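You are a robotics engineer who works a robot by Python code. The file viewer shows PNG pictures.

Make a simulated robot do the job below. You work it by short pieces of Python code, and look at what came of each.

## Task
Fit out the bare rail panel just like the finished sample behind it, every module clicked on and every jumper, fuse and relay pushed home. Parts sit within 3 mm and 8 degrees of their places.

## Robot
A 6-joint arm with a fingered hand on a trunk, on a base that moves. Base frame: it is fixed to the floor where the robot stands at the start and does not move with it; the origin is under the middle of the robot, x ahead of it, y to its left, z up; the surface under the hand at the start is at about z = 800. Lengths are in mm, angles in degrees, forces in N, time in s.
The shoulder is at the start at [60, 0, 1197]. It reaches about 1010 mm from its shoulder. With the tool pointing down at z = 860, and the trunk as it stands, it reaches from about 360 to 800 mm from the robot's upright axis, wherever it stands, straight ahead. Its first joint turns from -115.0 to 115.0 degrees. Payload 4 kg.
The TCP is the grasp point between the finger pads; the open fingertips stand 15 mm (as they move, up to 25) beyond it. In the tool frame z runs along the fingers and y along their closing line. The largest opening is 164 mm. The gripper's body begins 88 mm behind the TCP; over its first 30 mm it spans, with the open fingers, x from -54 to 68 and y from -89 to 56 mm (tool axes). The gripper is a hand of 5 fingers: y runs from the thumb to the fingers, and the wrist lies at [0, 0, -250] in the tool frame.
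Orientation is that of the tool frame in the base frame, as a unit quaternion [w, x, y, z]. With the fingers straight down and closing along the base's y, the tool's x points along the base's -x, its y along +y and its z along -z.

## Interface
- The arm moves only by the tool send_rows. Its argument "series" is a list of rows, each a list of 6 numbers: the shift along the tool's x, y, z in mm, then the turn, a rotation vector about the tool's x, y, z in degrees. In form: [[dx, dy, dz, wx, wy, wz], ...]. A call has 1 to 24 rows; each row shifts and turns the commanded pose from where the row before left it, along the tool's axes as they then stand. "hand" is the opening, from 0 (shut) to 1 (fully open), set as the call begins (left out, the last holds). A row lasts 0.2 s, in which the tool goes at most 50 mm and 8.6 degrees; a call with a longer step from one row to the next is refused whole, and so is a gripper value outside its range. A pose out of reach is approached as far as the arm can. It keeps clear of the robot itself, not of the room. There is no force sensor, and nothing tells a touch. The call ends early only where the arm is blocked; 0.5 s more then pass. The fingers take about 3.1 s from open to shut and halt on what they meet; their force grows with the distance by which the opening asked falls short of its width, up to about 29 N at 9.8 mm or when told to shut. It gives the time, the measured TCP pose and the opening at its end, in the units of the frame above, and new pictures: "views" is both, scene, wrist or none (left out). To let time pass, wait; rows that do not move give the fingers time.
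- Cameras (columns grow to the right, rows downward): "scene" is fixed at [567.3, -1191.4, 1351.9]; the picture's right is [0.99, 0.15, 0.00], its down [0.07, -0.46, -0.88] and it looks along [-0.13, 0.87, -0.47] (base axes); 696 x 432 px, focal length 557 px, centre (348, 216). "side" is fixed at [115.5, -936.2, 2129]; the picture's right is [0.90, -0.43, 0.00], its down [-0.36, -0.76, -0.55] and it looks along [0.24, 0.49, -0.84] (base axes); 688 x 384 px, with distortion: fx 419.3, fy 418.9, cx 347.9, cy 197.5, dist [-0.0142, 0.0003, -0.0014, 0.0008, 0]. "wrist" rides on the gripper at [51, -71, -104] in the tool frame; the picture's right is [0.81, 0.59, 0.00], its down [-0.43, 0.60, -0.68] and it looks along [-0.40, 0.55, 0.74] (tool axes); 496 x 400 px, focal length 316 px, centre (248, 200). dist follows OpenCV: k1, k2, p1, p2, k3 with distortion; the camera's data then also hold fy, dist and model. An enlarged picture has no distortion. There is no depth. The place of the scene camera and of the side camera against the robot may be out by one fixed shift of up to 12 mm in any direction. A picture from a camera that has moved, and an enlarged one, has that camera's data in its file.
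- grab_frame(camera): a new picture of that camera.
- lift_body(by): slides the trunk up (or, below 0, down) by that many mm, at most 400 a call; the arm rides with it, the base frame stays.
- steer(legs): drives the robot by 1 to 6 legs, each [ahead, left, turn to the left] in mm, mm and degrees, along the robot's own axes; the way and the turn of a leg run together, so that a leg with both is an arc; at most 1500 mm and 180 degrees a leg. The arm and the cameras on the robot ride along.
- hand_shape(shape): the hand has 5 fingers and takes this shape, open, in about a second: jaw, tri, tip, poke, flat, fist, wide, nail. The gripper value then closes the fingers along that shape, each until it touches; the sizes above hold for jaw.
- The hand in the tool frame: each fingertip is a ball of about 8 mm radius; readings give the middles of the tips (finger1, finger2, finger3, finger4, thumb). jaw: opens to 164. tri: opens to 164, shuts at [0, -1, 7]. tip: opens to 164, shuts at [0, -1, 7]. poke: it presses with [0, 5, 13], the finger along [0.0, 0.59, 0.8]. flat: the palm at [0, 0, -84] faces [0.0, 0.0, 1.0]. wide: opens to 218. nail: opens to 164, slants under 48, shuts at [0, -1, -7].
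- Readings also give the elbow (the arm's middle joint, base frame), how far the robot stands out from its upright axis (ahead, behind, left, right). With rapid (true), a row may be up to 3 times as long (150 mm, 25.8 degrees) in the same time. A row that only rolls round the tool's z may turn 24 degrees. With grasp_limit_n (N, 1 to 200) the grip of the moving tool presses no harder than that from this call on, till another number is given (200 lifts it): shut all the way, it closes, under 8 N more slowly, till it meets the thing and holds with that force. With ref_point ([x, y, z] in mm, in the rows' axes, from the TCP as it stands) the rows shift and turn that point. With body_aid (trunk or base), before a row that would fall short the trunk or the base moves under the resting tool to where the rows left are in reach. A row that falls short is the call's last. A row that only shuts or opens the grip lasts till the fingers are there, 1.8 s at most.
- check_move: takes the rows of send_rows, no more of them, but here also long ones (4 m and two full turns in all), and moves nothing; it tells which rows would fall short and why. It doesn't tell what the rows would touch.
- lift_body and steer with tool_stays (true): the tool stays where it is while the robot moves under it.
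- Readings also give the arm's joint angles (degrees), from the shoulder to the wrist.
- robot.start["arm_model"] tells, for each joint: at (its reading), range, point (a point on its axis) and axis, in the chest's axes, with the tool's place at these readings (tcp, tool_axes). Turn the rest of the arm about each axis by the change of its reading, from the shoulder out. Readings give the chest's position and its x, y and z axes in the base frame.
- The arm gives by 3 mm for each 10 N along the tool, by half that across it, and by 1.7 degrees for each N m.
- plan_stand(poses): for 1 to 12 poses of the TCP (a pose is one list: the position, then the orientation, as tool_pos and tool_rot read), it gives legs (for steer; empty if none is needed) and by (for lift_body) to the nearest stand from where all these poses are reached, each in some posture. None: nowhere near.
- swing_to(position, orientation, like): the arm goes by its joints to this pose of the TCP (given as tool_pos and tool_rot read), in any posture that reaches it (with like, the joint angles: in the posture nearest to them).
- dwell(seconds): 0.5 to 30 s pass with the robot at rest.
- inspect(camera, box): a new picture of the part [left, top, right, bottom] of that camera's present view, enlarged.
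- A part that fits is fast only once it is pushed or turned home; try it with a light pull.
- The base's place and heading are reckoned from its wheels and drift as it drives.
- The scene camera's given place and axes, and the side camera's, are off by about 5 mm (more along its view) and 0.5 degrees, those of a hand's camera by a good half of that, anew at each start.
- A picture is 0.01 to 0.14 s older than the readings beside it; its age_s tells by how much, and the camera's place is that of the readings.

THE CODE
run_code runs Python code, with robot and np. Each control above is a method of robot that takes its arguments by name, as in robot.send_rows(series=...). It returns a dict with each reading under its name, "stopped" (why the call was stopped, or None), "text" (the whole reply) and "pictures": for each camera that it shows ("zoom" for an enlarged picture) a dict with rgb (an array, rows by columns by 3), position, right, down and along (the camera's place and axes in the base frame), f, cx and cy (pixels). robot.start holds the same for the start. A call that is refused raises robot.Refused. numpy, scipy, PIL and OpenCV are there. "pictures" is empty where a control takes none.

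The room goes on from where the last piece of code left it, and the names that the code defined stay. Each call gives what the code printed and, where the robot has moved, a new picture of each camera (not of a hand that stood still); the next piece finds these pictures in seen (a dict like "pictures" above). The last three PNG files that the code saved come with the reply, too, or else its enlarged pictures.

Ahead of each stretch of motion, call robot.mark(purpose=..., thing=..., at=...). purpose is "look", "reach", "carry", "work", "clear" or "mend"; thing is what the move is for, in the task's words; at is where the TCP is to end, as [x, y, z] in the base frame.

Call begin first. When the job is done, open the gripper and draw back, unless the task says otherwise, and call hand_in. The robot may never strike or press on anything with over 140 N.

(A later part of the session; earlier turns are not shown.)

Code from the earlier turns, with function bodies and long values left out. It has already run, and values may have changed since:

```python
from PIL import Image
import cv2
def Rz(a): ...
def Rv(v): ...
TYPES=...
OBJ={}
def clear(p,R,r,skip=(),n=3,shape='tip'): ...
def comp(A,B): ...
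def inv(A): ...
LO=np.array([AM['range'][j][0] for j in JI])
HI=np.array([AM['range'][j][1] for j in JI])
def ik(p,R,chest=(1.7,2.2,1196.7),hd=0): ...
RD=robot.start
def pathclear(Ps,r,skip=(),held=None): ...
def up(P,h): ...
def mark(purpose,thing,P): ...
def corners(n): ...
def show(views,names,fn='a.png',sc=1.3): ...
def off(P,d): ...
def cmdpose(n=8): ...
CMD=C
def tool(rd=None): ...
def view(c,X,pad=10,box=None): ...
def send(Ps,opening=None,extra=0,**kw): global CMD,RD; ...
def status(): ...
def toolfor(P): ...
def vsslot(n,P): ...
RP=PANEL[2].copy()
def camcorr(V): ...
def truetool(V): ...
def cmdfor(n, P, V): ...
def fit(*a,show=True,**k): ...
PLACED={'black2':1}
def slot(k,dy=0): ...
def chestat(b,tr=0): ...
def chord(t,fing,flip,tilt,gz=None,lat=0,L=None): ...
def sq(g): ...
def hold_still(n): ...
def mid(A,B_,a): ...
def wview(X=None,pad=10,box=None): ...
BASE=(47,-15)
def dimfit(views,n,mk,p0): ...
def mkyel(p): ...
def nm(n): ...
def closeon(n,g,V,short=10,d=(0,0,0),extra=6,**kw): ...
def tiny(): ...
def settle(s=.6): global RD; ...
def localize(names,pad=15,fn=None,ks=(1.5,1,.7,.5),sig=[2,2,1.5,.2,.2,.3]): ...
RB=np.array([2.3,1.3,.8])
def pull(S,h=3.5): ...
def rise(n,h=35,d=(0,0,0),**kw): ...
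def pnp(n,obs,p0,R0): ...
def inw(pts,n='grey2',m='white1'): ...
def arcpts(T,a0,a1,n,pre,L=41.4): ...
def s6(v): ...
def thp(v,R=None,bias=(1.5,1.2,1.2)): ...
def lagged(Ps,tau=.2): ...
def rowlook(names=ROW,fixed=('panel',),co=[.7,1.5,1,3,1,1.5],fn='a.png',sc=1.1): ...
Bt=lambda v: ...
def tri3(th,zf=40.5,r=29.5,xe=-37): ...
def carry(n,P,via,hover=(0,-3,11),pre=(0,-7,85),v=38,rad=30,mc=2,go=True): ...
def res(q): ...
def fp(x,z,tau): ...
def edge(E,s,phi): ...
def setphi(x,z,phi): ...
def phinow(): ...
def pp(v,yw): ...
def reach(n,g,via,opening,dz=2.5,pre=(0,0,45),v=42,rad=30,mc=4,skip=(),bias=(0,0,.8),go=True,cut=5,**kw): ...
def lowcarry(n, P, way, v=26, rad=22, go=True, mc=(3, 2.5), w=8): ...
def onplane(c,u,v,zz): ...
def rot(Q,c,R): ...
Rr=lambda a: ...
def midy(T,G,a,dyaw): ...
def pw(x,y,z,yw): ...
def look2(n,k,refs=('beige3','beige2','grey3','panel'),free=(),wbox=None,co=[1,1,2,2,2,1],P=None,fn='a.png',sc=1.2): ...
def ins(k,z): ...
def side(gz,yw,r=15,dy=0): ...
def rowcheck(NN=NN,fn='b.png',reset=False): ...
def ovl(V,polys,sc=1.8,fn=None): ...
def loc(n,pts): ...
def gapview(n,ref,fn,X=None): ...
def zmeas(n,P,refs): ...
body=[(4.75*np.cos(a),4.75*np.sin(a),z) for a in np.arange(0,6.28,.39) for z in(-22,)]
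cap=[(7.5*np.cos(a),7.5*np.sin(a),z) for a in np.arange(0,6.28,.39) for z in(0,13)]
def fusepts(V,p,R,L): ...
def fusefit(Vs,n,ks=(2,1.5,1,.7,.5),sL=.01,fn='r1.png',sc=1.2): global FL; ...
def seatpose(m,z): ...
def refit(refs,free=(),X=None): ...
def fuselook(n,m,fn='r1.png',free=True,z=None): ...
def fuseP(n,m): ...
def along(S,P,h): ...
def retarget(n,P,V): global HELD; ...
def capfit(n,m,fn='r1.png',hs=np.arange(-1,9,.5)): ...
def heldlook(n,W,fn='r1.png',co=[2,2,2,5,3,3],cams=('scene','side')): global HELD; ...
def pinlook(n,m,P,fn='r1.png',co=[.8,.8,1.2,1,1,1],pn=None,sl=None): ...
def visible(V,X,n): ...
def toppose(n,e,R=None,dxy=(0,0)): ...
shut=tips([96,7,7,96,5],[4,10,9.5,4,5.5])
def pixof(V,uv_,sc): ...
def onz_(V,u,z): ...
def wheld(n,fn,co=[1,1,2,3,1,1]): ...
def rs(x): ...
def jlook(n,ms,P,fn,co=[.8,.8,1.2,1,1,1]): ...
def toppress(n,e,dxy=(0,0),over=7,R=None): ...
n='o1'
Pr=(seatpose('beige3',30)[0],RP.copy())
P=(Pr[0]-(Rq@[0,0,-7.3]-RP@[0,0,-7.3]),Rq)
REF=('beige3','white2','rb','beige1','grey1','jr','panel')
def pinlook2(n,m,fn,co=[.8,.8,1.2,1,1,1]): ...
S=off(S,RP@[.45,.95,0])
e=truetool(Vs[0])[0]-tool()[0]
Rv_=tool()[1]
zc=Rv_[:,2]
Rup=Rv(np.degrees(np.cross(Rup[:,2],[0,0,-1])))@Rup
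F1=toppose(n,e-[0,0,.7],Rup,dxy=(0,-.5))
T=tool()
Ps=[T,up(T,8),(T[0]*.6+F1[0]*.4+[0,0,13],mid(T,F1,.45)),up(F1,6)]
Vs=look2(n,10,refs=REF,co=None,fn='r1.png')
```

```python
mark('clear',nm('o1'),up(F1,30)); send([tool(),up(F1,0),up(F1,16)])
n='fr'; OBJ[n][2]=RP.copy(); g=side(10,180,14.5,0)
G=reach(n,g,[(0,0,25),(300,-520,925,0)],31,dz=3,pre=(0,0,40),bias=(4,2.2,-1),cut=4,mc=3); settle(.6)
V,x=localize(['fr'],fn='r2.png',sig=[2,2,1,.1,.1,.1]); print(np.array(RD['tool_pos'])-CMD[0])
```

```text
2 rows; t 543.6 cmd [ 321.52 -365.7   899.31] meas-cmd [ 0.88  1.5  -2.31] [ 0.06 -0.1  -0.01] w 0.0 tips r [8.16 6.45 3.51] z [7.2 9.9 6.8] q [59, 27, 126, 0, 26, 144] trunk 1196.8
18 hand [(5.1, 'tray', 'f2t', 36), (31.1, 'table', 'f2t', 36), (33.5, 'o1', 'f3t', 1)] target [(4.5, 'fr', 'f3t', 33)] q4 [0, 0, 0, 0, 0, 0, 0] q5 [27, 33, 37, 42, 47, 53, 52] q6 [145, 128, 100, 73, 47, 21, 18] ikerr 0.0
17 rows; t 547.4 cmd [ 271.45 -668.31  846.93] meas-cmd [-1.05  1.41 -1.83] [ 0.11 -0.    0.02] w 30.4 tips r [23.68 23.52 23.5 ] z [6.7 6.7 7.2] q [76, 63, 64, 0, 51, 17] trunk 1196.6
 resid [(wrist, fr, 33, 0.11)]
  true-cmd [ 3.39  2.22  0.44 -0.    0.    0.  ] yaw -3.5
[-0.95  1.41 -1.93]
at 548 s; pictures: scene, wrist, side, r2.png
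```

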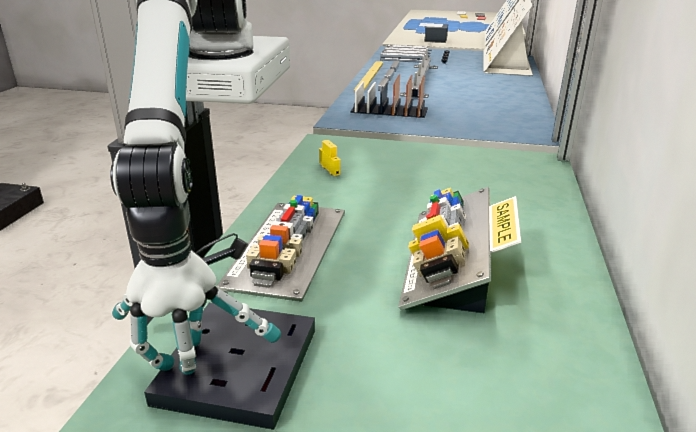

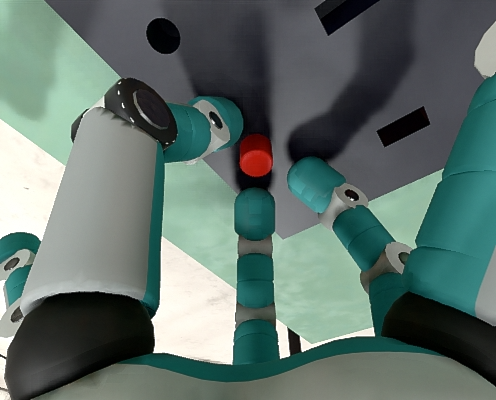

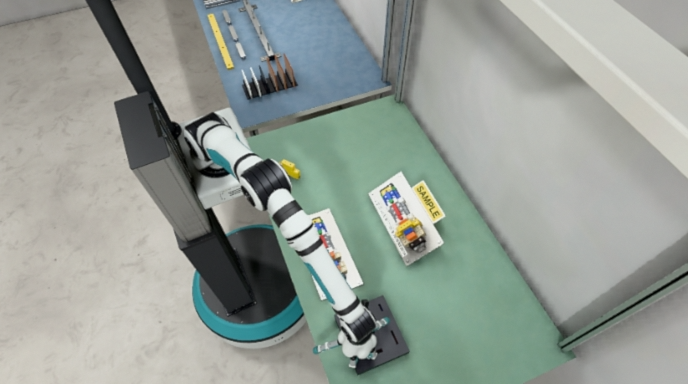

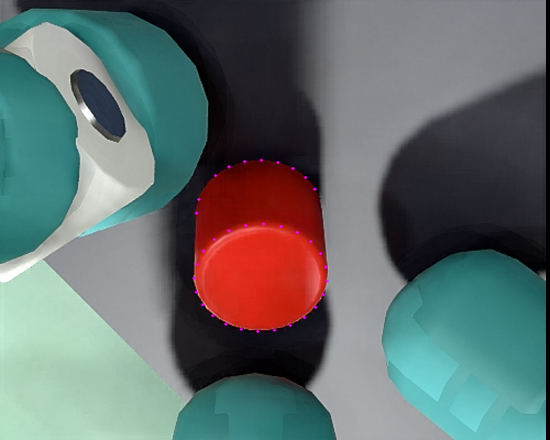

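```python
ry=V['cam'][0]-OBJ[n][1]; V['cam']=(V['cam'][0]-ry/ry[2]*1.0,V['cam'][1]); x=camcorr(V)
closeon(n,g,V,short=9,d=(0,0,-.9),extra=8,grasp_limit_n=5); print(RD['fingertips'])
def wcam(dd=(2.7,.5,1)):
    W=wview(box=[0,0,496,400]); d=np.array(RD['tool_pos'])-CMD[0]+dd-camcorr(W)[:3]; W['cam']=(W['cam'][0]+d,W['cam'][1]); return W
W=wcam(); HELD=(n,comp(inv(truetool(W)),OBJ[n][1:])); print(HELD[1][0]); V0=wview(box=[215,105,315,195])
T=tool(); Pf=seatpose('white2',54); mark('carry',nm(n),off(toolfor(Pf),-RB)); send([T]+[up(T,h) for h in (3,8,15,24,36,46)]); V1=wview(box=[215,105,315,195]); print(RD['fingertips'])
W=wcam(); OBJ[n][1:]=comp(truetool(W),HELD[1]); X=loc(n,body+cap); Vw=wview(X,5); Vw['cam']=W['cam']; Vp=view('scene',X,5); Vq=view('side',X,5)
fusefit([Vw,Vp,Vq],n,fn='r1.png',sc=1.15); HELD=(n,comp(inv(truetool(W)),OBJ[n][1:])); print(HELD[1][0]); Image.fromarray(np.hstack([V0['rgb'],V1['rgb']])).save('r2.png')
```

```text
corr [ 0.98  0.57 -4.34]
1 rows; t 548.4 cmd [ 272.45 -667.8   842.58] meas-cmd [-0.15  0.1  -0.88] [ 0.11 -0.    0.02] w 30.9 tips r [23.68 22.99 23.5 ] z [6.7 7.5 7.2] q [76, 64, 64, 0, 51, 17] trunk 1196.7
9 rows; t 550.5 cmd [ 272.45 -667.8   842.58] meas-cmd [ 0.15  0.   -0.78] [ 0.11 -0.12  0.02] w 10.1 tips r [13.16 13.02 13.1 ] z [7.2 7.2 6.8] q [76, 64, 64, 0, 51, 17] trunk 1196.6
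[[95.3, -30.4, 1.8], [7.8, 10.6, 7.2], [-8.1, 10.2, 7.2], [-96.0, -30.7, 1.6], [0.2, -13.1, 6.8]]
[ 0.07 -1.19 16.87]
6 rows; t 552.1 cmd [ 272.45 -667.8   888.58] meas-cmd [ 0.55 -0.4  -1.08] [ 0.11 -0.    0.02] w 10.0 tips r [14.05 13.02 13.1 ] z [7.3 7.2 6.8] q [76, 59, 66, 0, 54, 17] trunk 1196.6
[[99.0, -32.2, -1.2], [7.3, 12.0, 7.3], [-8.1, 10.2, 7.2], [-99.3, -32.0, -0.5], [0.2, -13.1, 6.8]]
  fuse [('wrist', 45, 0.13), ('scene', 22, 0.05)] L 20.0 axis [-0.62 -3.56] p [ 276.06 -667.6   871.02]
[ 0.35 -0.12 17.48]
at 552 s; pictures: scene, wrist, side, r1.png, r2.png
```

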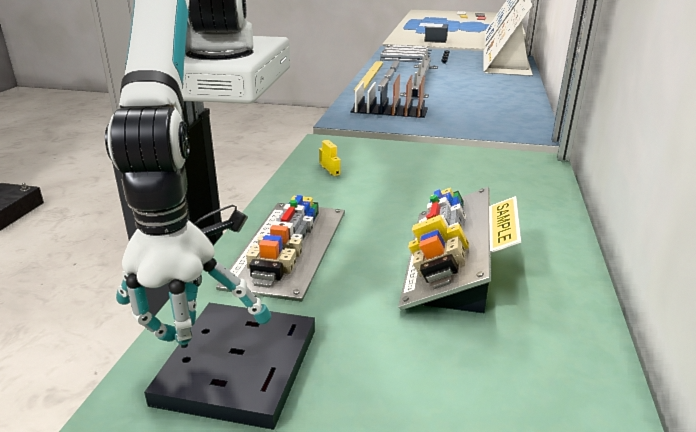

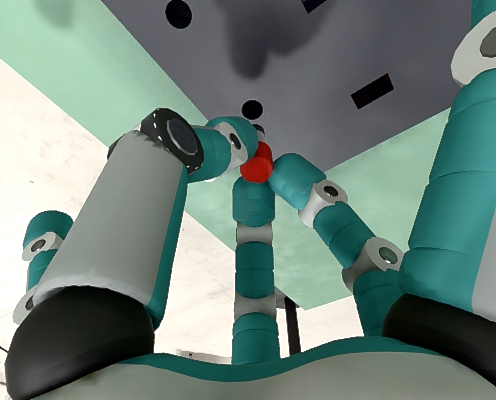

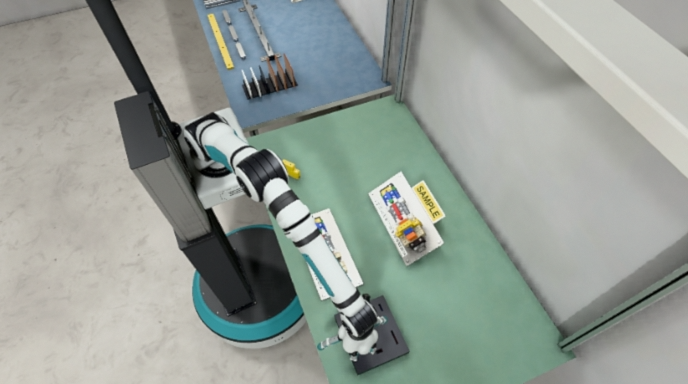

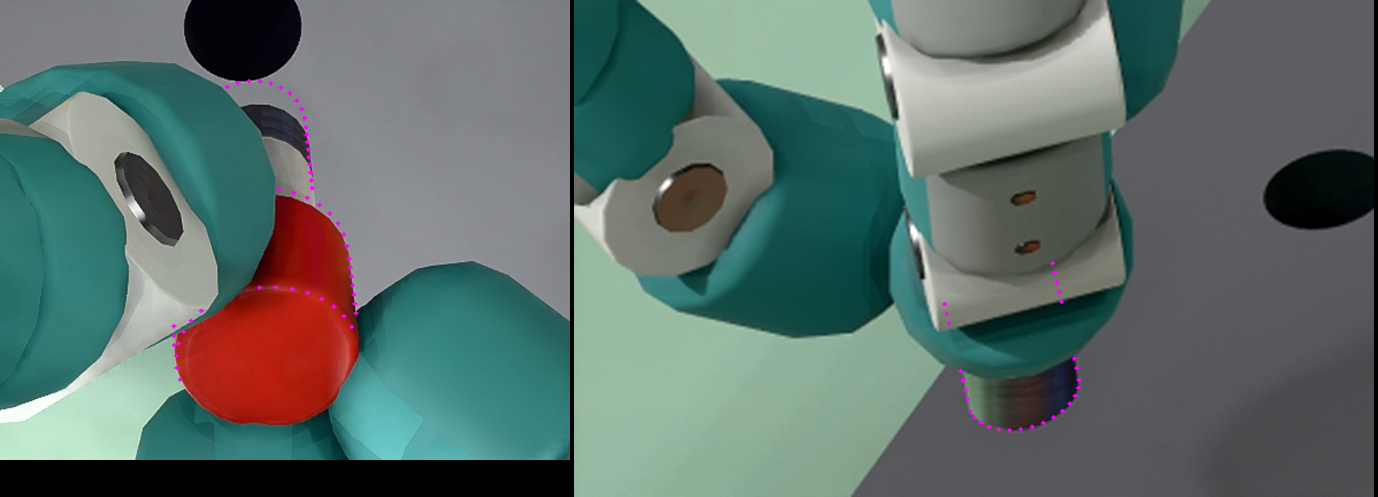

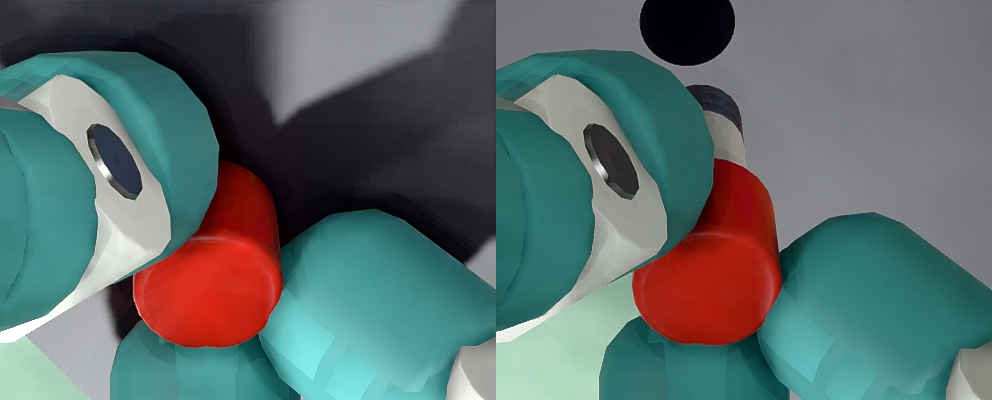

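```python
OBJ[n][1]=OBJ[n][1]+[0,-.8,.3]; OBJ[n][2]=RP@Rv([.5,0,0]); fusefit([Vw,Vp,Vq],n,ks=(.8,.6,.5),fn=None); HELD=(n,comp(inv(truetool(W)),OBJ[n][1:])); print(HELD[1][0])
P=fuseP(n,'white2')
lowcarry(n,P,[(285,-610,905,-3.5),('r',-5,-80,52),('r',0,-6,48),('r',0,0,26)],v=34,rad=22,mc=(3,1))
REF=('white2','grey1','grey3','jr','o1','beige3','grey2','panel')
Vs,b,c=fuselook(n,'white2','r2.png')
```

```text
fuse [('wrist', 48, 0.07), ('scene', 7, 0.18)] L 20.0 axis [1.49 0.26] p [ 275.65 -668.42  871.32]
[-0.01  0.72 17.18]
13 hand [(23.0, 'jr', 'tht', 27), (23.6, 'o1', 'f3t', 27), (27.8, 'white2', 'f3t', 27), (36.5, 'grey1', 'tht', 27)] part [(5.0, 'jr', 28), (5.5, 'o1', 25), (6.5, 'white2', 28), (15.0, 'grey1', 28)] q5 [54, 45, 35, 25, 25] q6 [18, 19, 26, 32, 32] ikerr 0.0
12 rows; t 555.6 cmd [ 322.14 -346.14  905.7 ] meas-cmd [ 2.36  1.24 -1.7 ] [-0.12 -0.14 -0.1 ] w 9.1 tips r [14.05 13.02 13.1 ] z [7.3 7.2 6.8] q [58, 24, 129, 3, 25, 31] trunk 1196.1
  true-cmd [ 4.11  2.09 -0.31  0.03 -0.3   0.17]
  fuse [('wrist', 49, 0.11), ('scene', 33, 0.1), ('side', 14, 0.08)] L 20.0 axis [-0.7  -2.21] p [ 326.85 -344.94  887.23]
  tip vs hole [2.16 1.35 3.8 ] cap vs seat [ 2.03  0.59 23.79] tilt [-0.38 -2.19]
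at 556 s; pictures: scene, wrist, side, r2.png
```

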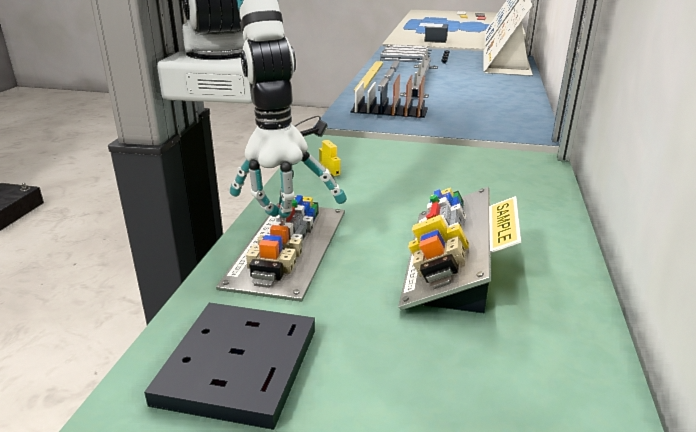

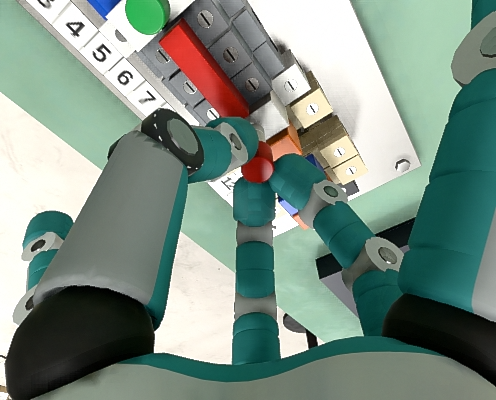

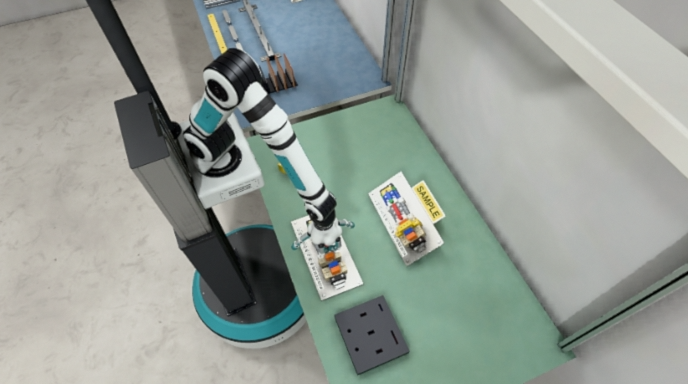

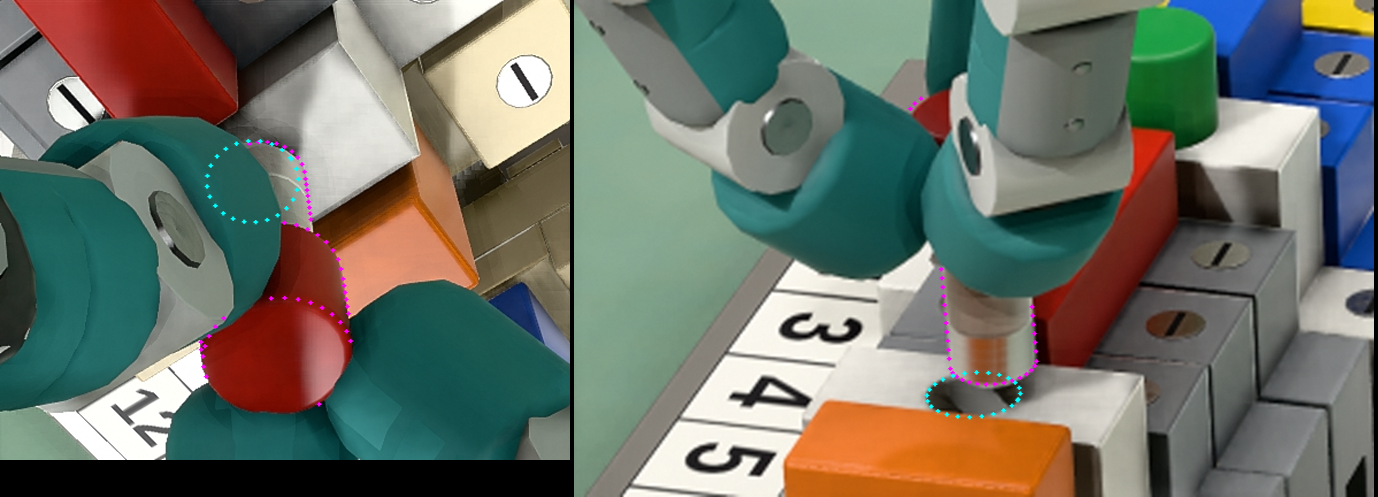

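```python
P=fuseP(n,'white2'); mark('work',nm(n),toolfor(P))
HELD=(n,comp(inv(truetool(Vs[3])),OBJ[n][1:])); S=off(cmdfor(n,P,Vs[3]),RP@[.4,.2,0]); T=tool(); E=along(S,P,22.2); send([T,((T[0]+E[0])/2,S[1]),E]); OBJ[n][1:]=along(P,P,22)
Vs,b,c=fuselook(n,'white2','r1.png',free=False); h=22.2
for i in range(2):
    if np.hypot(*b[:2])<.6: break
    HELD=(n,comp(inv(truetool(Vs[3])),OBJ[n][1:])); h+=1.3-b[2]; S=off(S,-P[1]@[b[0],b[1],0]*.9); send([tool(),along(S,P,h)]); Vs,b,c=fuselook(n,'white2','r1.png',free=False)
if np.hypot(*b[:2])<.7:
    S=off(S,-P[1]@[b[0]*.5,b[1]*.5,0]+P[1][:,2]*(h-b[2]-20)); send([tool(),along(S,P,19.7),along(S,P,17.5)]); OBJ[n][1:]=along(P,P,17.5); Vs,b,c=fuselook(n,'white2','r2.png',free=False)
```

```text
2 rows; t 556.8 cmd [ 320.54 -345.76  904.06] meas-cmd [ 2.36  1.36 -0.56] [ 0.   -0.01 -0.01] w 9.1 tips r [14.05 13.02 13.1 ] z [7.3 7.2 6.8] q [57, 23, 131, 0, 22, 36] trunk 1196.1
  true-cmd [ 3.91  2.53  0.74  0.04 -0.19  0.08]
  fuse [('wrist', 51, 0.1), ('scene', 34, 0.11), ('side', 21, 0.1)] L 20.0 axis [0.08 0.33] p [ 324.97 -344.89  886.71]
  tip vs hole [-0.    0.42  3.28] cap vs seat [ 0.14  0.54 23.28] tilt [0.4  0.34]
2 rows; t 557.5 cmd [ 320.56 -345.97  898.29] meas-cmd [ 1.14  1.97 -0.79] [ 0.12 -0.01 -0.01] w 9.1 tips r [14.05 13.02 13.1 ] z [7.3 7.2 6.8] q [57, 24, 130, 0, 22, 35] trunk 1196.1
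  true-cmd [ 3.47  2.19  0.57  0.07 -0.16  0.1 ]
  fuse [('wrist', 36, 0.06), ('scene', 16, 0.04), ('side', 19, 0.1)] L 20.0 axis [-0.21 -0.08] p [ 324.5  -345.43  880.74]
  tip vs hole [-0.38  0.   -2.7 ] cap vs seat [-0.33 -0.02 17.3 ] tilt [ 0.12 -0.07]
at 558 s; pictures: scene, wrist, side, r1.png, r2.png
```

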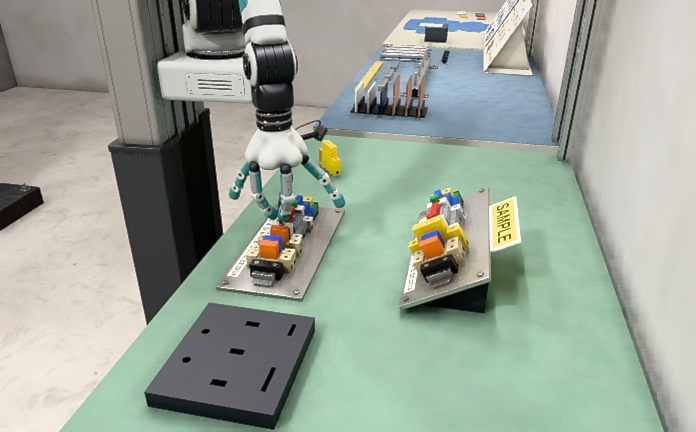

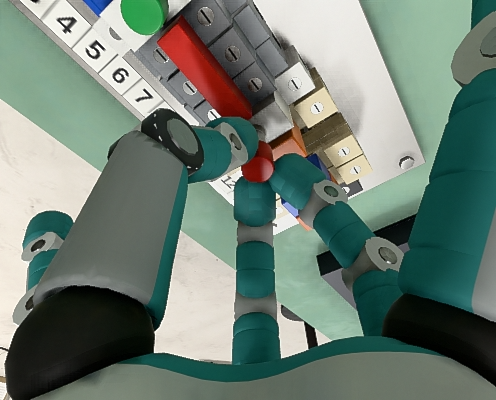

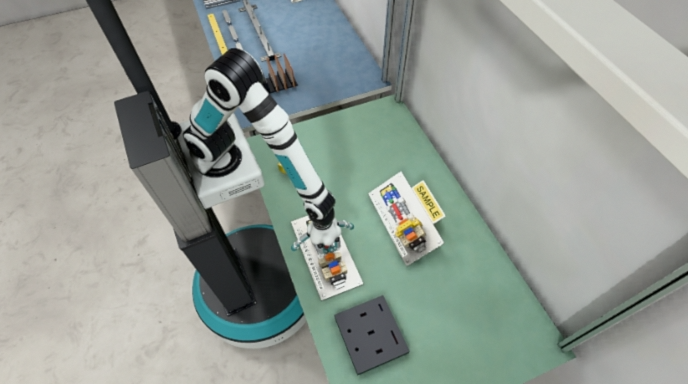

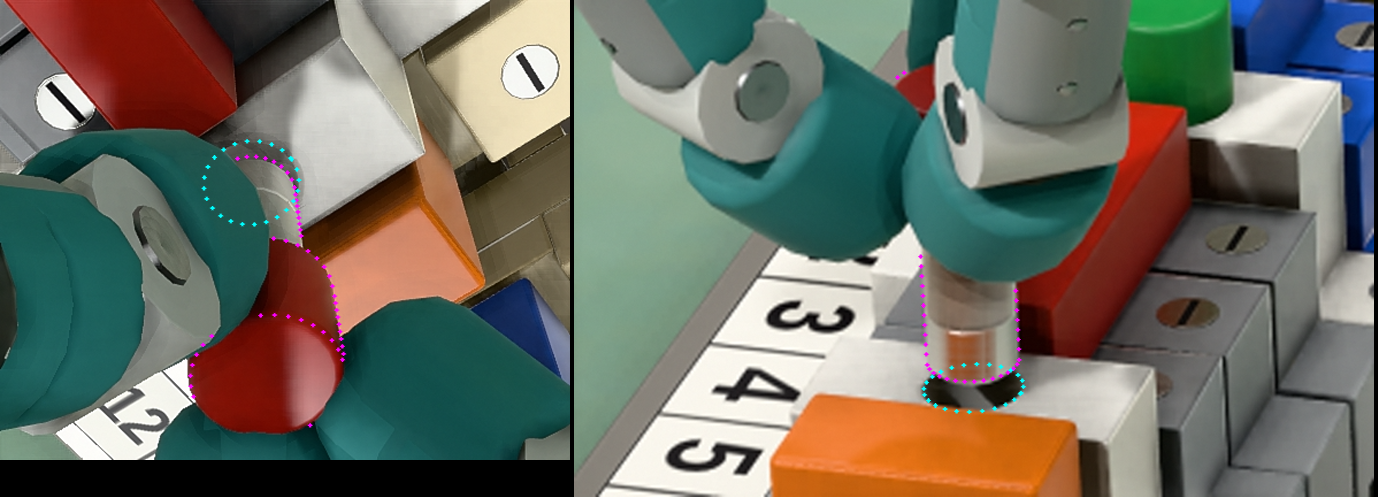

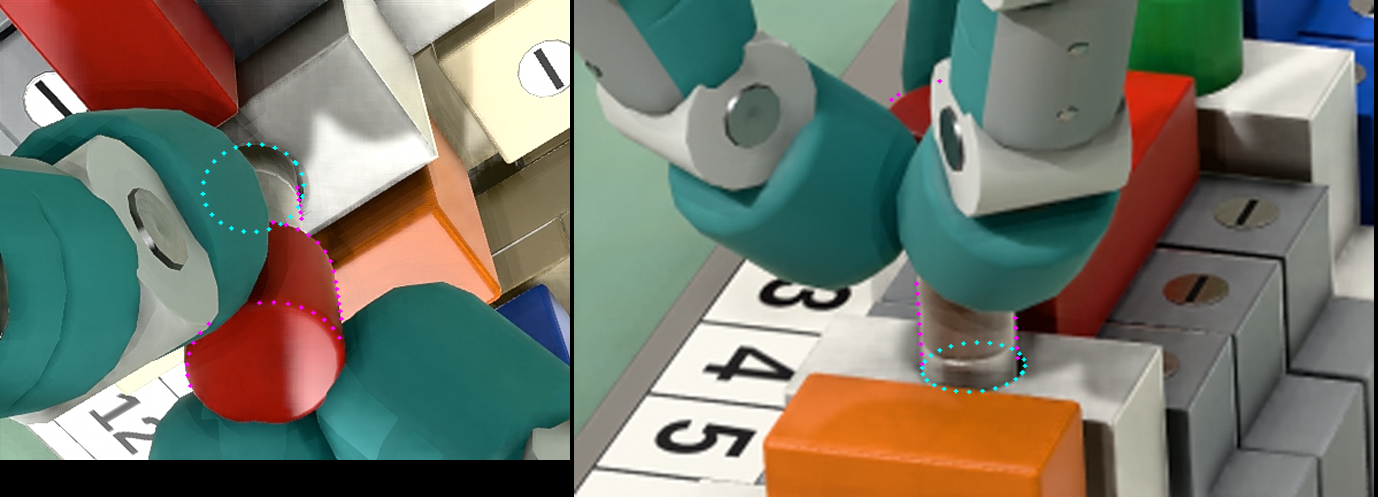

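```python
S=off(S,RP@[.3,0,0]); send([tool()]+[along(S,P,h) for h in (14.5,11,8)]); send(hold_still(2),opening=22,grasp_limit_n=20); HELD=None; PLACED[n]=9
Vs=capfit(n,'white2','r1.png'); z=(OBJ[n][1]-seatpose('white2',54)[0])[2]; assert z<3
OBJ[n][1:]=list(seatpose('white2',54)); e=truetool(Vs[3])[0]-tool()[0]; F1=toppress(n,e,over=6.5)
Vs=refit(REF,(),loc(n,cap)); show(Vs[:2],[n,'white2'],'r2.png',1.1)
```

```text
3 rows; t 558.4 cmd [ 320.92 -345.99  888.79] meas-cmd [2.58 1.19 0.71] [ 0.01  0.11 -0.01] w 9.1 tips r [14.05 13.02 13.1 ] z [7.3 7.2 6.8] q [57, 26, 130, 0, 20, 36] trunk 1196.1
2 rows; t 560.0 cmd [ 320.92 -345.99  888.79] meas-cmd [2.58 1.19 0.91] [ 0.01  0.11 -0.01] w 21.3 tips r [18.92 18.67 18.51] z [7.2 6.8 7.4] q [57, 26, 130, 0, 20, 36] trunk 1196.1
  true-cmd [ 4.27  1.74  1.05  0.03 -0.17  0.09]
  fuse [('wrist', 49, 0.12), ('scene', 21, 0.17), ('side', 49, 0.2)] L 20.0 axis [-0.87  1.36] p [ 324.73 -345.58  863.24]
  cap vs seat [-0.2  -0.17 -0.19] scan 0.0
2 rows; t 560.7 cmd [ 320.59 -347.16  897.39] meas-cmd [ 1.51  1.26 -2.39] [ 0.01  0.11 -0.01] w 21.3 tips r [18.92 18.67 18.51] z [7.2 6.8 7.4] q [57, 25, 130, 0, 21, 35] trunk 1196.1
1 rows; t 562.0 cmd [ 320.59 -347.16  897.39] meas-cmd [ 1.51  1.26 -2.39] [ 0.01  0.11 -0.01] w 0.0 tips r [8.28 6.72 4.75] z [8.9 8.6 6.5] q [57, 25, 130, 0, 21, 35] trunk 1196.1
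4 rows; t 563.3 cmd [ 320.59 -347.16  885.89] meas-cmd [1.11 1.46 4.41] [-0.34 -0.11 -0.13] w 0.0 tips r [8.7  8.7  2.32] z [8.2 8.4 5.4] q [57, 26, 130, 0, 20, 35] trunk 1197.4
  true-cmd [ 3.88  1.6   6.48 -0.29 -0.32 -0.04]
at 563 s; pictures: scene, wrist, side, r1.png, r2.png
```

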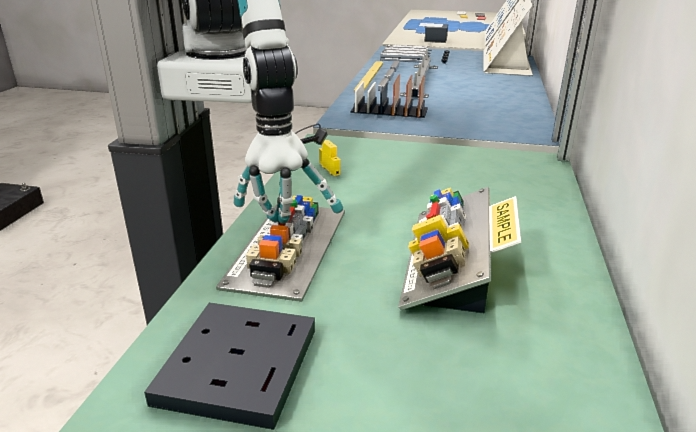

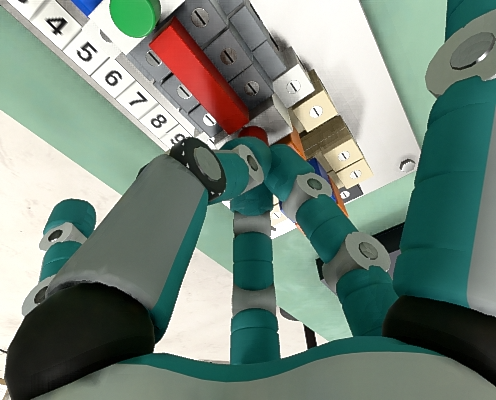

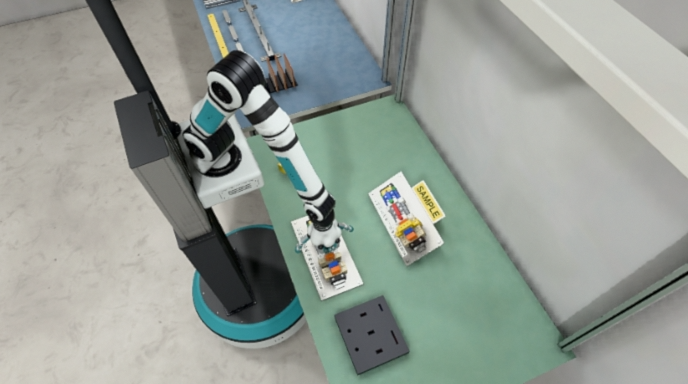

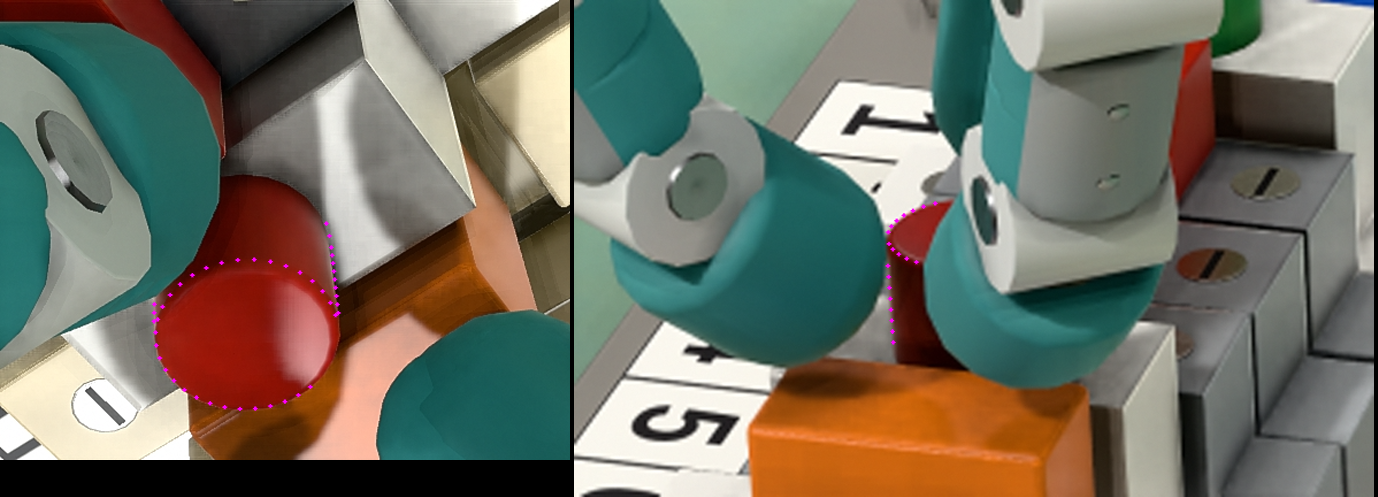

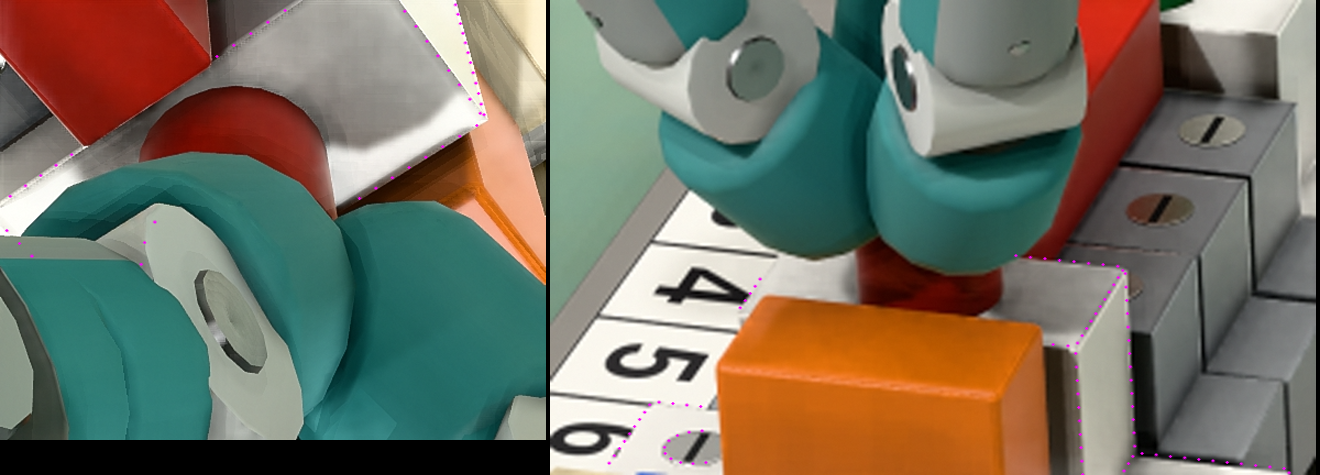

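```python
print(TYPES['yel'],OBJ['yel'])
Vy=[view(c,corners('yel'),8) for c in('scene','side')]; show(Vy,['yel'],'r1.png',1.0); Image.fromarray(cv2.resize(Vy[0]['rgb'],None,fx=1.8,fy=1.8,interpolation=cv2.INTER_CUBIC)).save('r2.png')
```

```text
{'boxes': [(90, 17.2, 7, 46), (52, 17.2, 46, 72)], 'L': 52, 'gz': 62, 'top': 72} ['yel', array([338.75,  49.1 , 800.  ]), array([[-0.57, -0.82, -0.  ],
       [ 0.82, -0.57, -0.  ],
       [-0.  , -0.  ,  1.  ]])]
at 563 s; pictures: r1.png, r2.png
```

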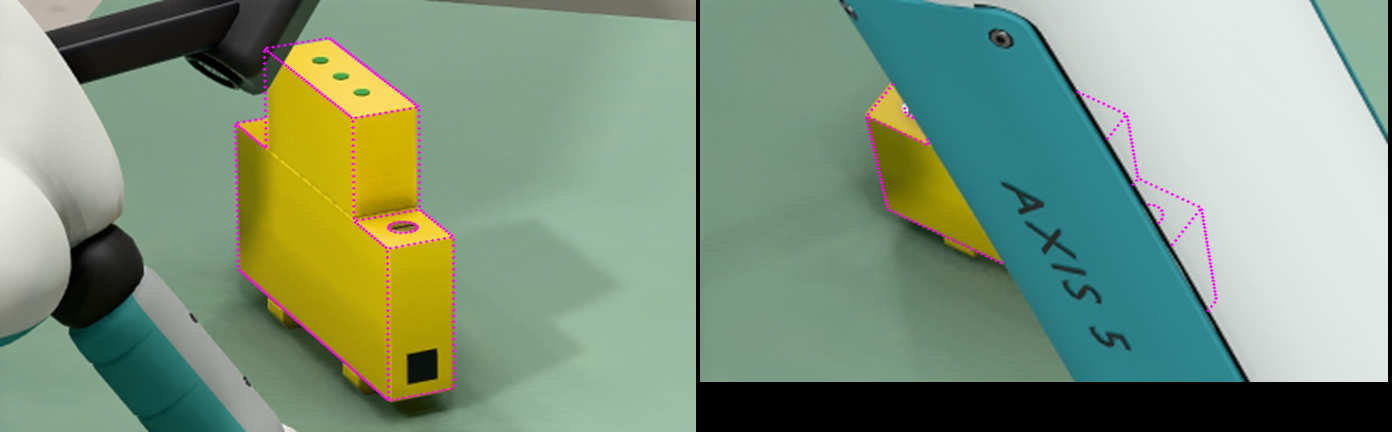

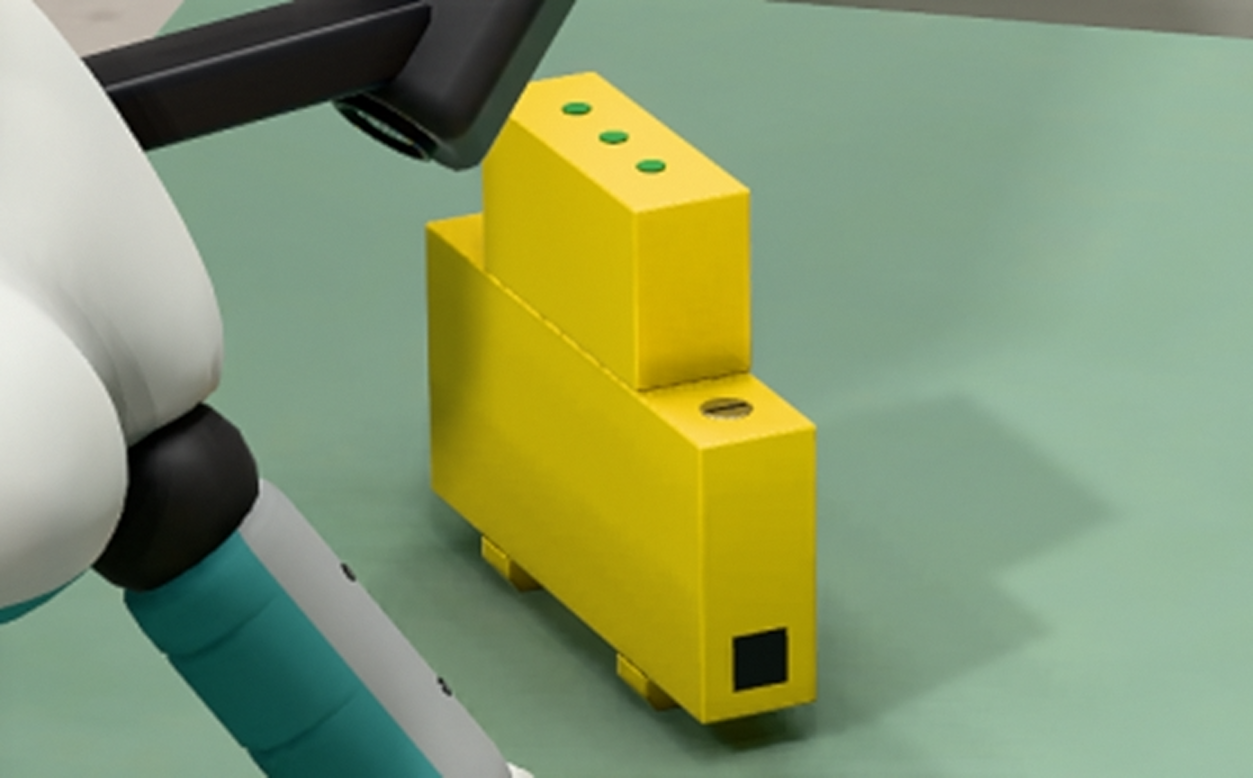

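```python
n='yel'; Y0=(OBJ[n][1].copy(),OBJ[n][2].copy()); P=slot(11,-.2)
for m in ('beige3','beige1'): vsslot(m,slot(PLACED[m]))
for fing,flip in ((3,1),(3,0),(2,0),(2,1)):
  for tl in (-4,0,4):
    g2=chord('yel',fing,flip,tl,65.5,0); Pp=comp(P,g2[:2]); s=''
    for fl in (0,1):
        G2=comp((Y0[0],Y0[1]@Rz(180*fl)),g2[:2]); s+=' | pick%d '%fl+str([(tr,int(ik(*G2,chestat(BASE,tr))[0][5]),ik(*G2,chestat(BASE,tr))[1]) for tr in (0,120)])
    print(fing,flip,tl,clear(*off(Pp,[0,0,-1]),sq(g2),[n],2),'open',clear(*Pp,g2[2]+4,[n],2),int(ik(*Pp,chestat(BASE))[0][5]),s)
print(LO,HI)
```

```text
beige3 vs place [-0.05 -0.05  0.1 ] [ 2.01 -0.21  0.14]
   beige1 vs place [-0.13 -0.26  0.21] [0.6  0.05 0.15]
3 1 -4 [(-1.8, 'fr', 'f2t'), (4.5, 'o1', 'f2t')] open [(7.3, 'white2', 'f2t'), (7.5, 'fr', 'f2t')] -78  | pick0 [(0, -123, 28.7), (120, -137, 0.0)] | pick1 [(0, 44, 38.8), (120, 56, 0.0)]
3 1 0 [(-2.6, 'fr', 'f2t'), (2.8, 'o1', 'f2t')] open [(4.5, 'white2', 'f2t'), (7.2, 'fr', 'f2t')] -73  | pick0 [(0, -129, 41.3), (120, -129, 0.0)] | pick1 [(0, 53, 25.9), (120, 53, 0.0)]
3 1 4 [(-2.9, 'fr', 'f2t'), (1.1, 'o1', 'f2t')] open [(1.8, 'white2', 'f2t'), (7.2, 'fr', 'f2t')] -65  | pick0 [(0, -138, 53.7), (120, -126, 4.3)] | pick1 [(0, 59, 12.8), (120, 39, 0.0)]
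3 0 -4 [(-7.3, 'jr', 'f4'), (3.3, 'o2', 'f2t')] open [(-0.4, 'fg', 'f4'), (5.8, 'o2', 'f2t')] 112  | pick0 [(0, 44, 38.8), (120, 56, 0.0)] | pick1 [(0, -123, 28.7), (120, -137, 0.0)]
3 0 0 [(-1.5, 'jr', 'f4'), (1.2, 'o2', 'f2t')] open [(3.5, 'o2', 'f2t'), (7.0, 'fg', 'f4')] 105  | pick0 [(0, 53, 25.9), (120, 53, 0.0)] | pick1 [(0, -129, 41.3), (120, -129, 0.0)]
3 0 4 [(-1.0, 'o2', 'f2t'), (0.1, 'rb', 'f2t')] open [(1.6, 'o2', 'f2t'), (11.0, 'rb', 'f2t')] 100  | pick0 [(0, 59, 12.8), (120, 39, 0.0)] | pick1 [(0, -138, 53.7), (120, -126, 4.3)]
2 0 -4 [(-7.3, 'jr', 'f1'), (2.9, 'o2', 'f3t')] open [(-0.4, 'fg', 'f1'), (4.9, 'o2', 'f3t')] -32  | pick0 [(0, -100, 38.8), (120, -88, 0.0)] | pick1 [(0, 93, 28.6), (120, 79, 0.0)]
2 0 0 [(-1.5, 'jr', 'f1'), (0.8, 'o2', 'f3t')] open [(2.5, 'o2', 'f3t'), (7.0, 'fg', 'f1')] -39  | pick0 [(0, -91, 25.9), (120, -91, 0.0)] | pick1 [(0, 87, 41.3), (120, 87, 0.0)]
2 0 4 [(-1.4, 'o2', 'f3t'), (0.6, 'rb', 'f3t')] open [(0.6, 'o2', 'f3t'), (11.2, 'rb', 'f3t')] -44  | pick0 [(0, -85, 12.8), (120, -105, 0.0)] | pick1 [(0, 78, 53.7), (120, 90, 4.2)]
2 1 -4 [(-2.4, 'fr', 'f3t'), (4.5, 'o1', 'f3t')] open [(6.6, 'fr', 'f3t'), (7.2, 'white2', 'f3t')] 138  | pick0 [(0, 93, 28.6), (120, 79, 0.0)] | pick1 [(0, -100, 38.8), (120, -88, 0.0)]
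2 1 0 [(-3.3, 'fr', 'f3t'), (2.8, 'o1', 'f3t')] open [(4.3, 'white2', 'f3t'), (6.3, 'fr', 'f3t')] 143  | pick0 [(0, 87, 41.3), (120, 87, 0.0)] | pick1 [(0, -91, 25.9), (120, -91, 0.0)]
2 1 4 [(-3.6, 'fr', 'f3t'), (1.1, 'o1', 'f3t')] open [(1.6, 'white2', 'f3t'), (6.3, 'fr', 'f3t')] 151  | pick0 [(0, 78, 53.7), (120, 90, 4.2)] | pick1 [(0, -85, 12.8), (120, -105, 0.0)]
[-112.  -18.    2. -164.  -81. -172.] [112. 155. 147. 164.  81. 172.]
at 563 s; pictures: none, as the robot has not moved
```

```python
for fing,flip in ((3,1),(2,1)):
  for gz,tl in ((38,0),(38,-4),(40,-2),(36,-6),(40,-6)):
    g2=chord('yel',fing,flip,tl,gz,0,L=89); Pp=comp(P,g2[:2]); G2=comp((Y0[0],Y0[1]@Rz(180*(fing==3))),g2[:2])
    print(fing,gz,tl,clear(*off(Pp,[0,0,-1]),sq(g2),[n],3),'open',clear(*Pp,g2[2]+4,[n],2),'self',clear(*Pp,g2[2]+4,[k for k in OBJ if k!=n],1) if 0 else '',ik(*Pp,chestat(BASE,100)),[(tr,int(ik(*G2,chestat(BASE,tr))[0][2]),int(ik(*G2,chestat(BASE,tr))[0][5]),ik(*G2,chestat(BASE,tr))[1]) for tr in (0,60,100,140)])
```

```text
3 38 0 [(-3.6, 'grey1', 'f2t'), (-0.4, 'grey1', 'f2t'), (0.9, 'white2', 'f2t')] open [(0.3, 'grey3', 'f2t'), (1.1, 'grey1', 'f2t')] self  (array([ 58.,  50., 119.,  -0.,  11., -73.]), 0.0) [(0, 147, 54, 14.8), (60, 146, 53, 0.0), (100, 142, 53, 0.0), (140, 137, 53, 0.0)]
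3 38 -4 [(-3.6, 'grey1', 'f2t'), (0.7, 'white2', 'f2t'), (2.2, 'grey3', 'f2t')] open [(4.1, 'grey3', 'f2t'), (4.6, 'grey1', 'f2t')] self  (array([ 60.,  51., 116.,   7.,  17., -82.]), 0.0) [(0, 147, 32, 27.6), (60, 147, 59, 4.9), (100, 144, 57, 0.0), (140, 139, 56, 0.0)]
3 40 -2 [(-3.6, 'grey1', 'f2t'), (0.8, 'white2', 'f2t'), (1.9, 'grey3', 'f2t')] open [(3.8, 'grey3', 'f2t'), (4.4, 'grey1', 'f2t')] self  (array([ 59.,  50., 117.,   4.,  14., -78.]), 0.0) [(0, 147, 46, 21.8), (60, 147, 57, 0.0), (100, 143, 55, 0.0), (140, 139, 55, 0.0)]
3 36 -6 [(-3.6, 'grey1', 'f2t'), (0.5, 'white2', 'f2t'), (2.5, 'grey3', 'f2t')] open [(4.3, 'grey3', 'f2t'), (4.8, 'grey1', 'f2t')] self  (array([ 60.,  52., 115.,  10.,  19., -84.]), 0.0) [(0, 147, 2, 33.4), (60, 147, 60, 9.7), (100, 145, 57, 0.0), (140, 140, 56, 0.0)]
3 40 -6 [(-2.9, 'grey1', 'f2t'), (0.5, 'white2', 'f2t'), (3.4, 'grey3', 'f2t')] open [(6.0, 'grey3', 'f2t'), (7.0, 'grey1', 'f2t')] self  (array([ 60.,  51., 115.,  10.,  19., -84.]), 0.0) [(0, 147, 14, 34.6), (60, 147, 61, 11.6), (100, 145, 57, 0.0), (140, 141, 56, 0.0)]
2 38 0 [(-4.7, 'grey1', 'f3t'), (-0.1, 'grey1', 'f3t'), (0.6, 'white2', 'f3t')] open [(0.3, 'grey3', 'f3t'), (0.8, 'grey1', 'f3t')] self  (array([ 58.,  50., 119.,  -0.,  11., 143.]), 0.0) [(0, 147, 87, 38.2), (60, 147, 87, 14.8), (100, 146, 87, 0.0), (140, 141, 87, 0.0)]
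2 38 -4 [(-4.7, 'grey1', 'f3t'), (0.3, 'white2', 'f3t'), (2.0, 'grey3', 'f3t')] open [(4.0, 'grey3', 'f3t'), (4.4, 'grey1', 'f3t')] self  (array([ 60.,  51., 116.,   7.,  17., 134.]), 0.0) [(0, 147, 96, 25.9), (60, 147, 66, 3.6), (100, 144, 80, 0.0), (140, 139, 82, 0.0)]
2 40 -2 [(-4.7, 'grey1', 'f3t'), (0.5, 'white2', 'f3t'), (1.8, 'grey3', 'f3t')] open [(3.8, 'grey3', 'f3t'), (4.2, 'grey1', 'f3t')] self  (array([ 59.,  50., 117.,   4.,  14., 138.]), 0.0) [(0, 147, 92, 32.7), (60, 147, 79, 10.2), (100, 145, 84, 0.0), (140, 140, 85, 0.0)]
2 36 -6 [(-4.7, 'grey1', 'f3t'), (0.1, 'white2', 'f3t'), (2.3, 'grey3', 'f3t')] open [(4.3, 'grey3', 'f3t'), (4.6, 'grey1', 'f3t')] self  (array([ 60.,  52., 115.,  10.,  19., 132.]), 0.0) [(0, 147, 98, 19.1), (60, 146, 172, 4.4), (100, 142, 71, 0.0), (140, 138, 78, 0.0)]
2 40 -6 [(-3.8, 'grey1', 'f3t'), (0.1, 'white2', 'f3t'), (3.2, 'grey3', 'f3t')] open [(5.6, 'grey1', 'f3t'), (6.0, 'grey3', 'f3t')] self  (array([ 60.,  51., 115.,  10.,  19., 132.]), 0.0) [(0, 147, 98, 20.2), (60, 146, 172, 2.9), (100, 143, 70, 0.0), (140, 138, 77, 0.0)]
at 563 s; pictures: none, as the robot has not moved
```

```python
mark('clear',nm('fr'),up(F1,118)); C0=CMD
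RD=robot.lift_body(by=125); print(RD['stopped'],RD['tool_pos'],RD['chest position']); CMD=cmdpose()[0]; RD['cmd']=CMD; status(); print(CMD[0]-C0[0])
TR=RD['chest position'][2]-1196.7
Vy=[view(c,corners('yel'),8) for c in('scene','side')]; pd=dimfit(Vy,'yel',mkyel,[90,46,52,17.2,7,35.5]); fit(Vy,{'yel':[2,2,.01,.01,.01,2]},ks=(1,.7,.5),show=True); show(Vy,['yel'],'r1.png',1.0)
```

```text
None [321.5, -345.6, 1009.6] [50.0, -12.7, 1319.7]
t 565.4 cmd [ 321.98 -345.91 1009.58] meas-cmd [-0.48  0.31  0.02] [-0.02  0.19 -0.09] w 0.0 tips r [8.7  8.7  2.32] z [9.1 8.4 5.4] q [57, 26, 130, 0, 20, 35] trunk 1319.7
[  1.39   1.25 123.69]
yel [89.72 46.27 50.02 16.77  6.78 35.02]
 resid [('scene', 'yel', 283, 0.25), ('side', 'yel', 225, 0.13)]
  yel moved [-0.17  0.04 -0.    0.    0.   -0.01] -> [338.81  48.94 800.  ] [  0.    0.  124.8]
at 565 s; pictures: scene, wrist, side, r1.png
```

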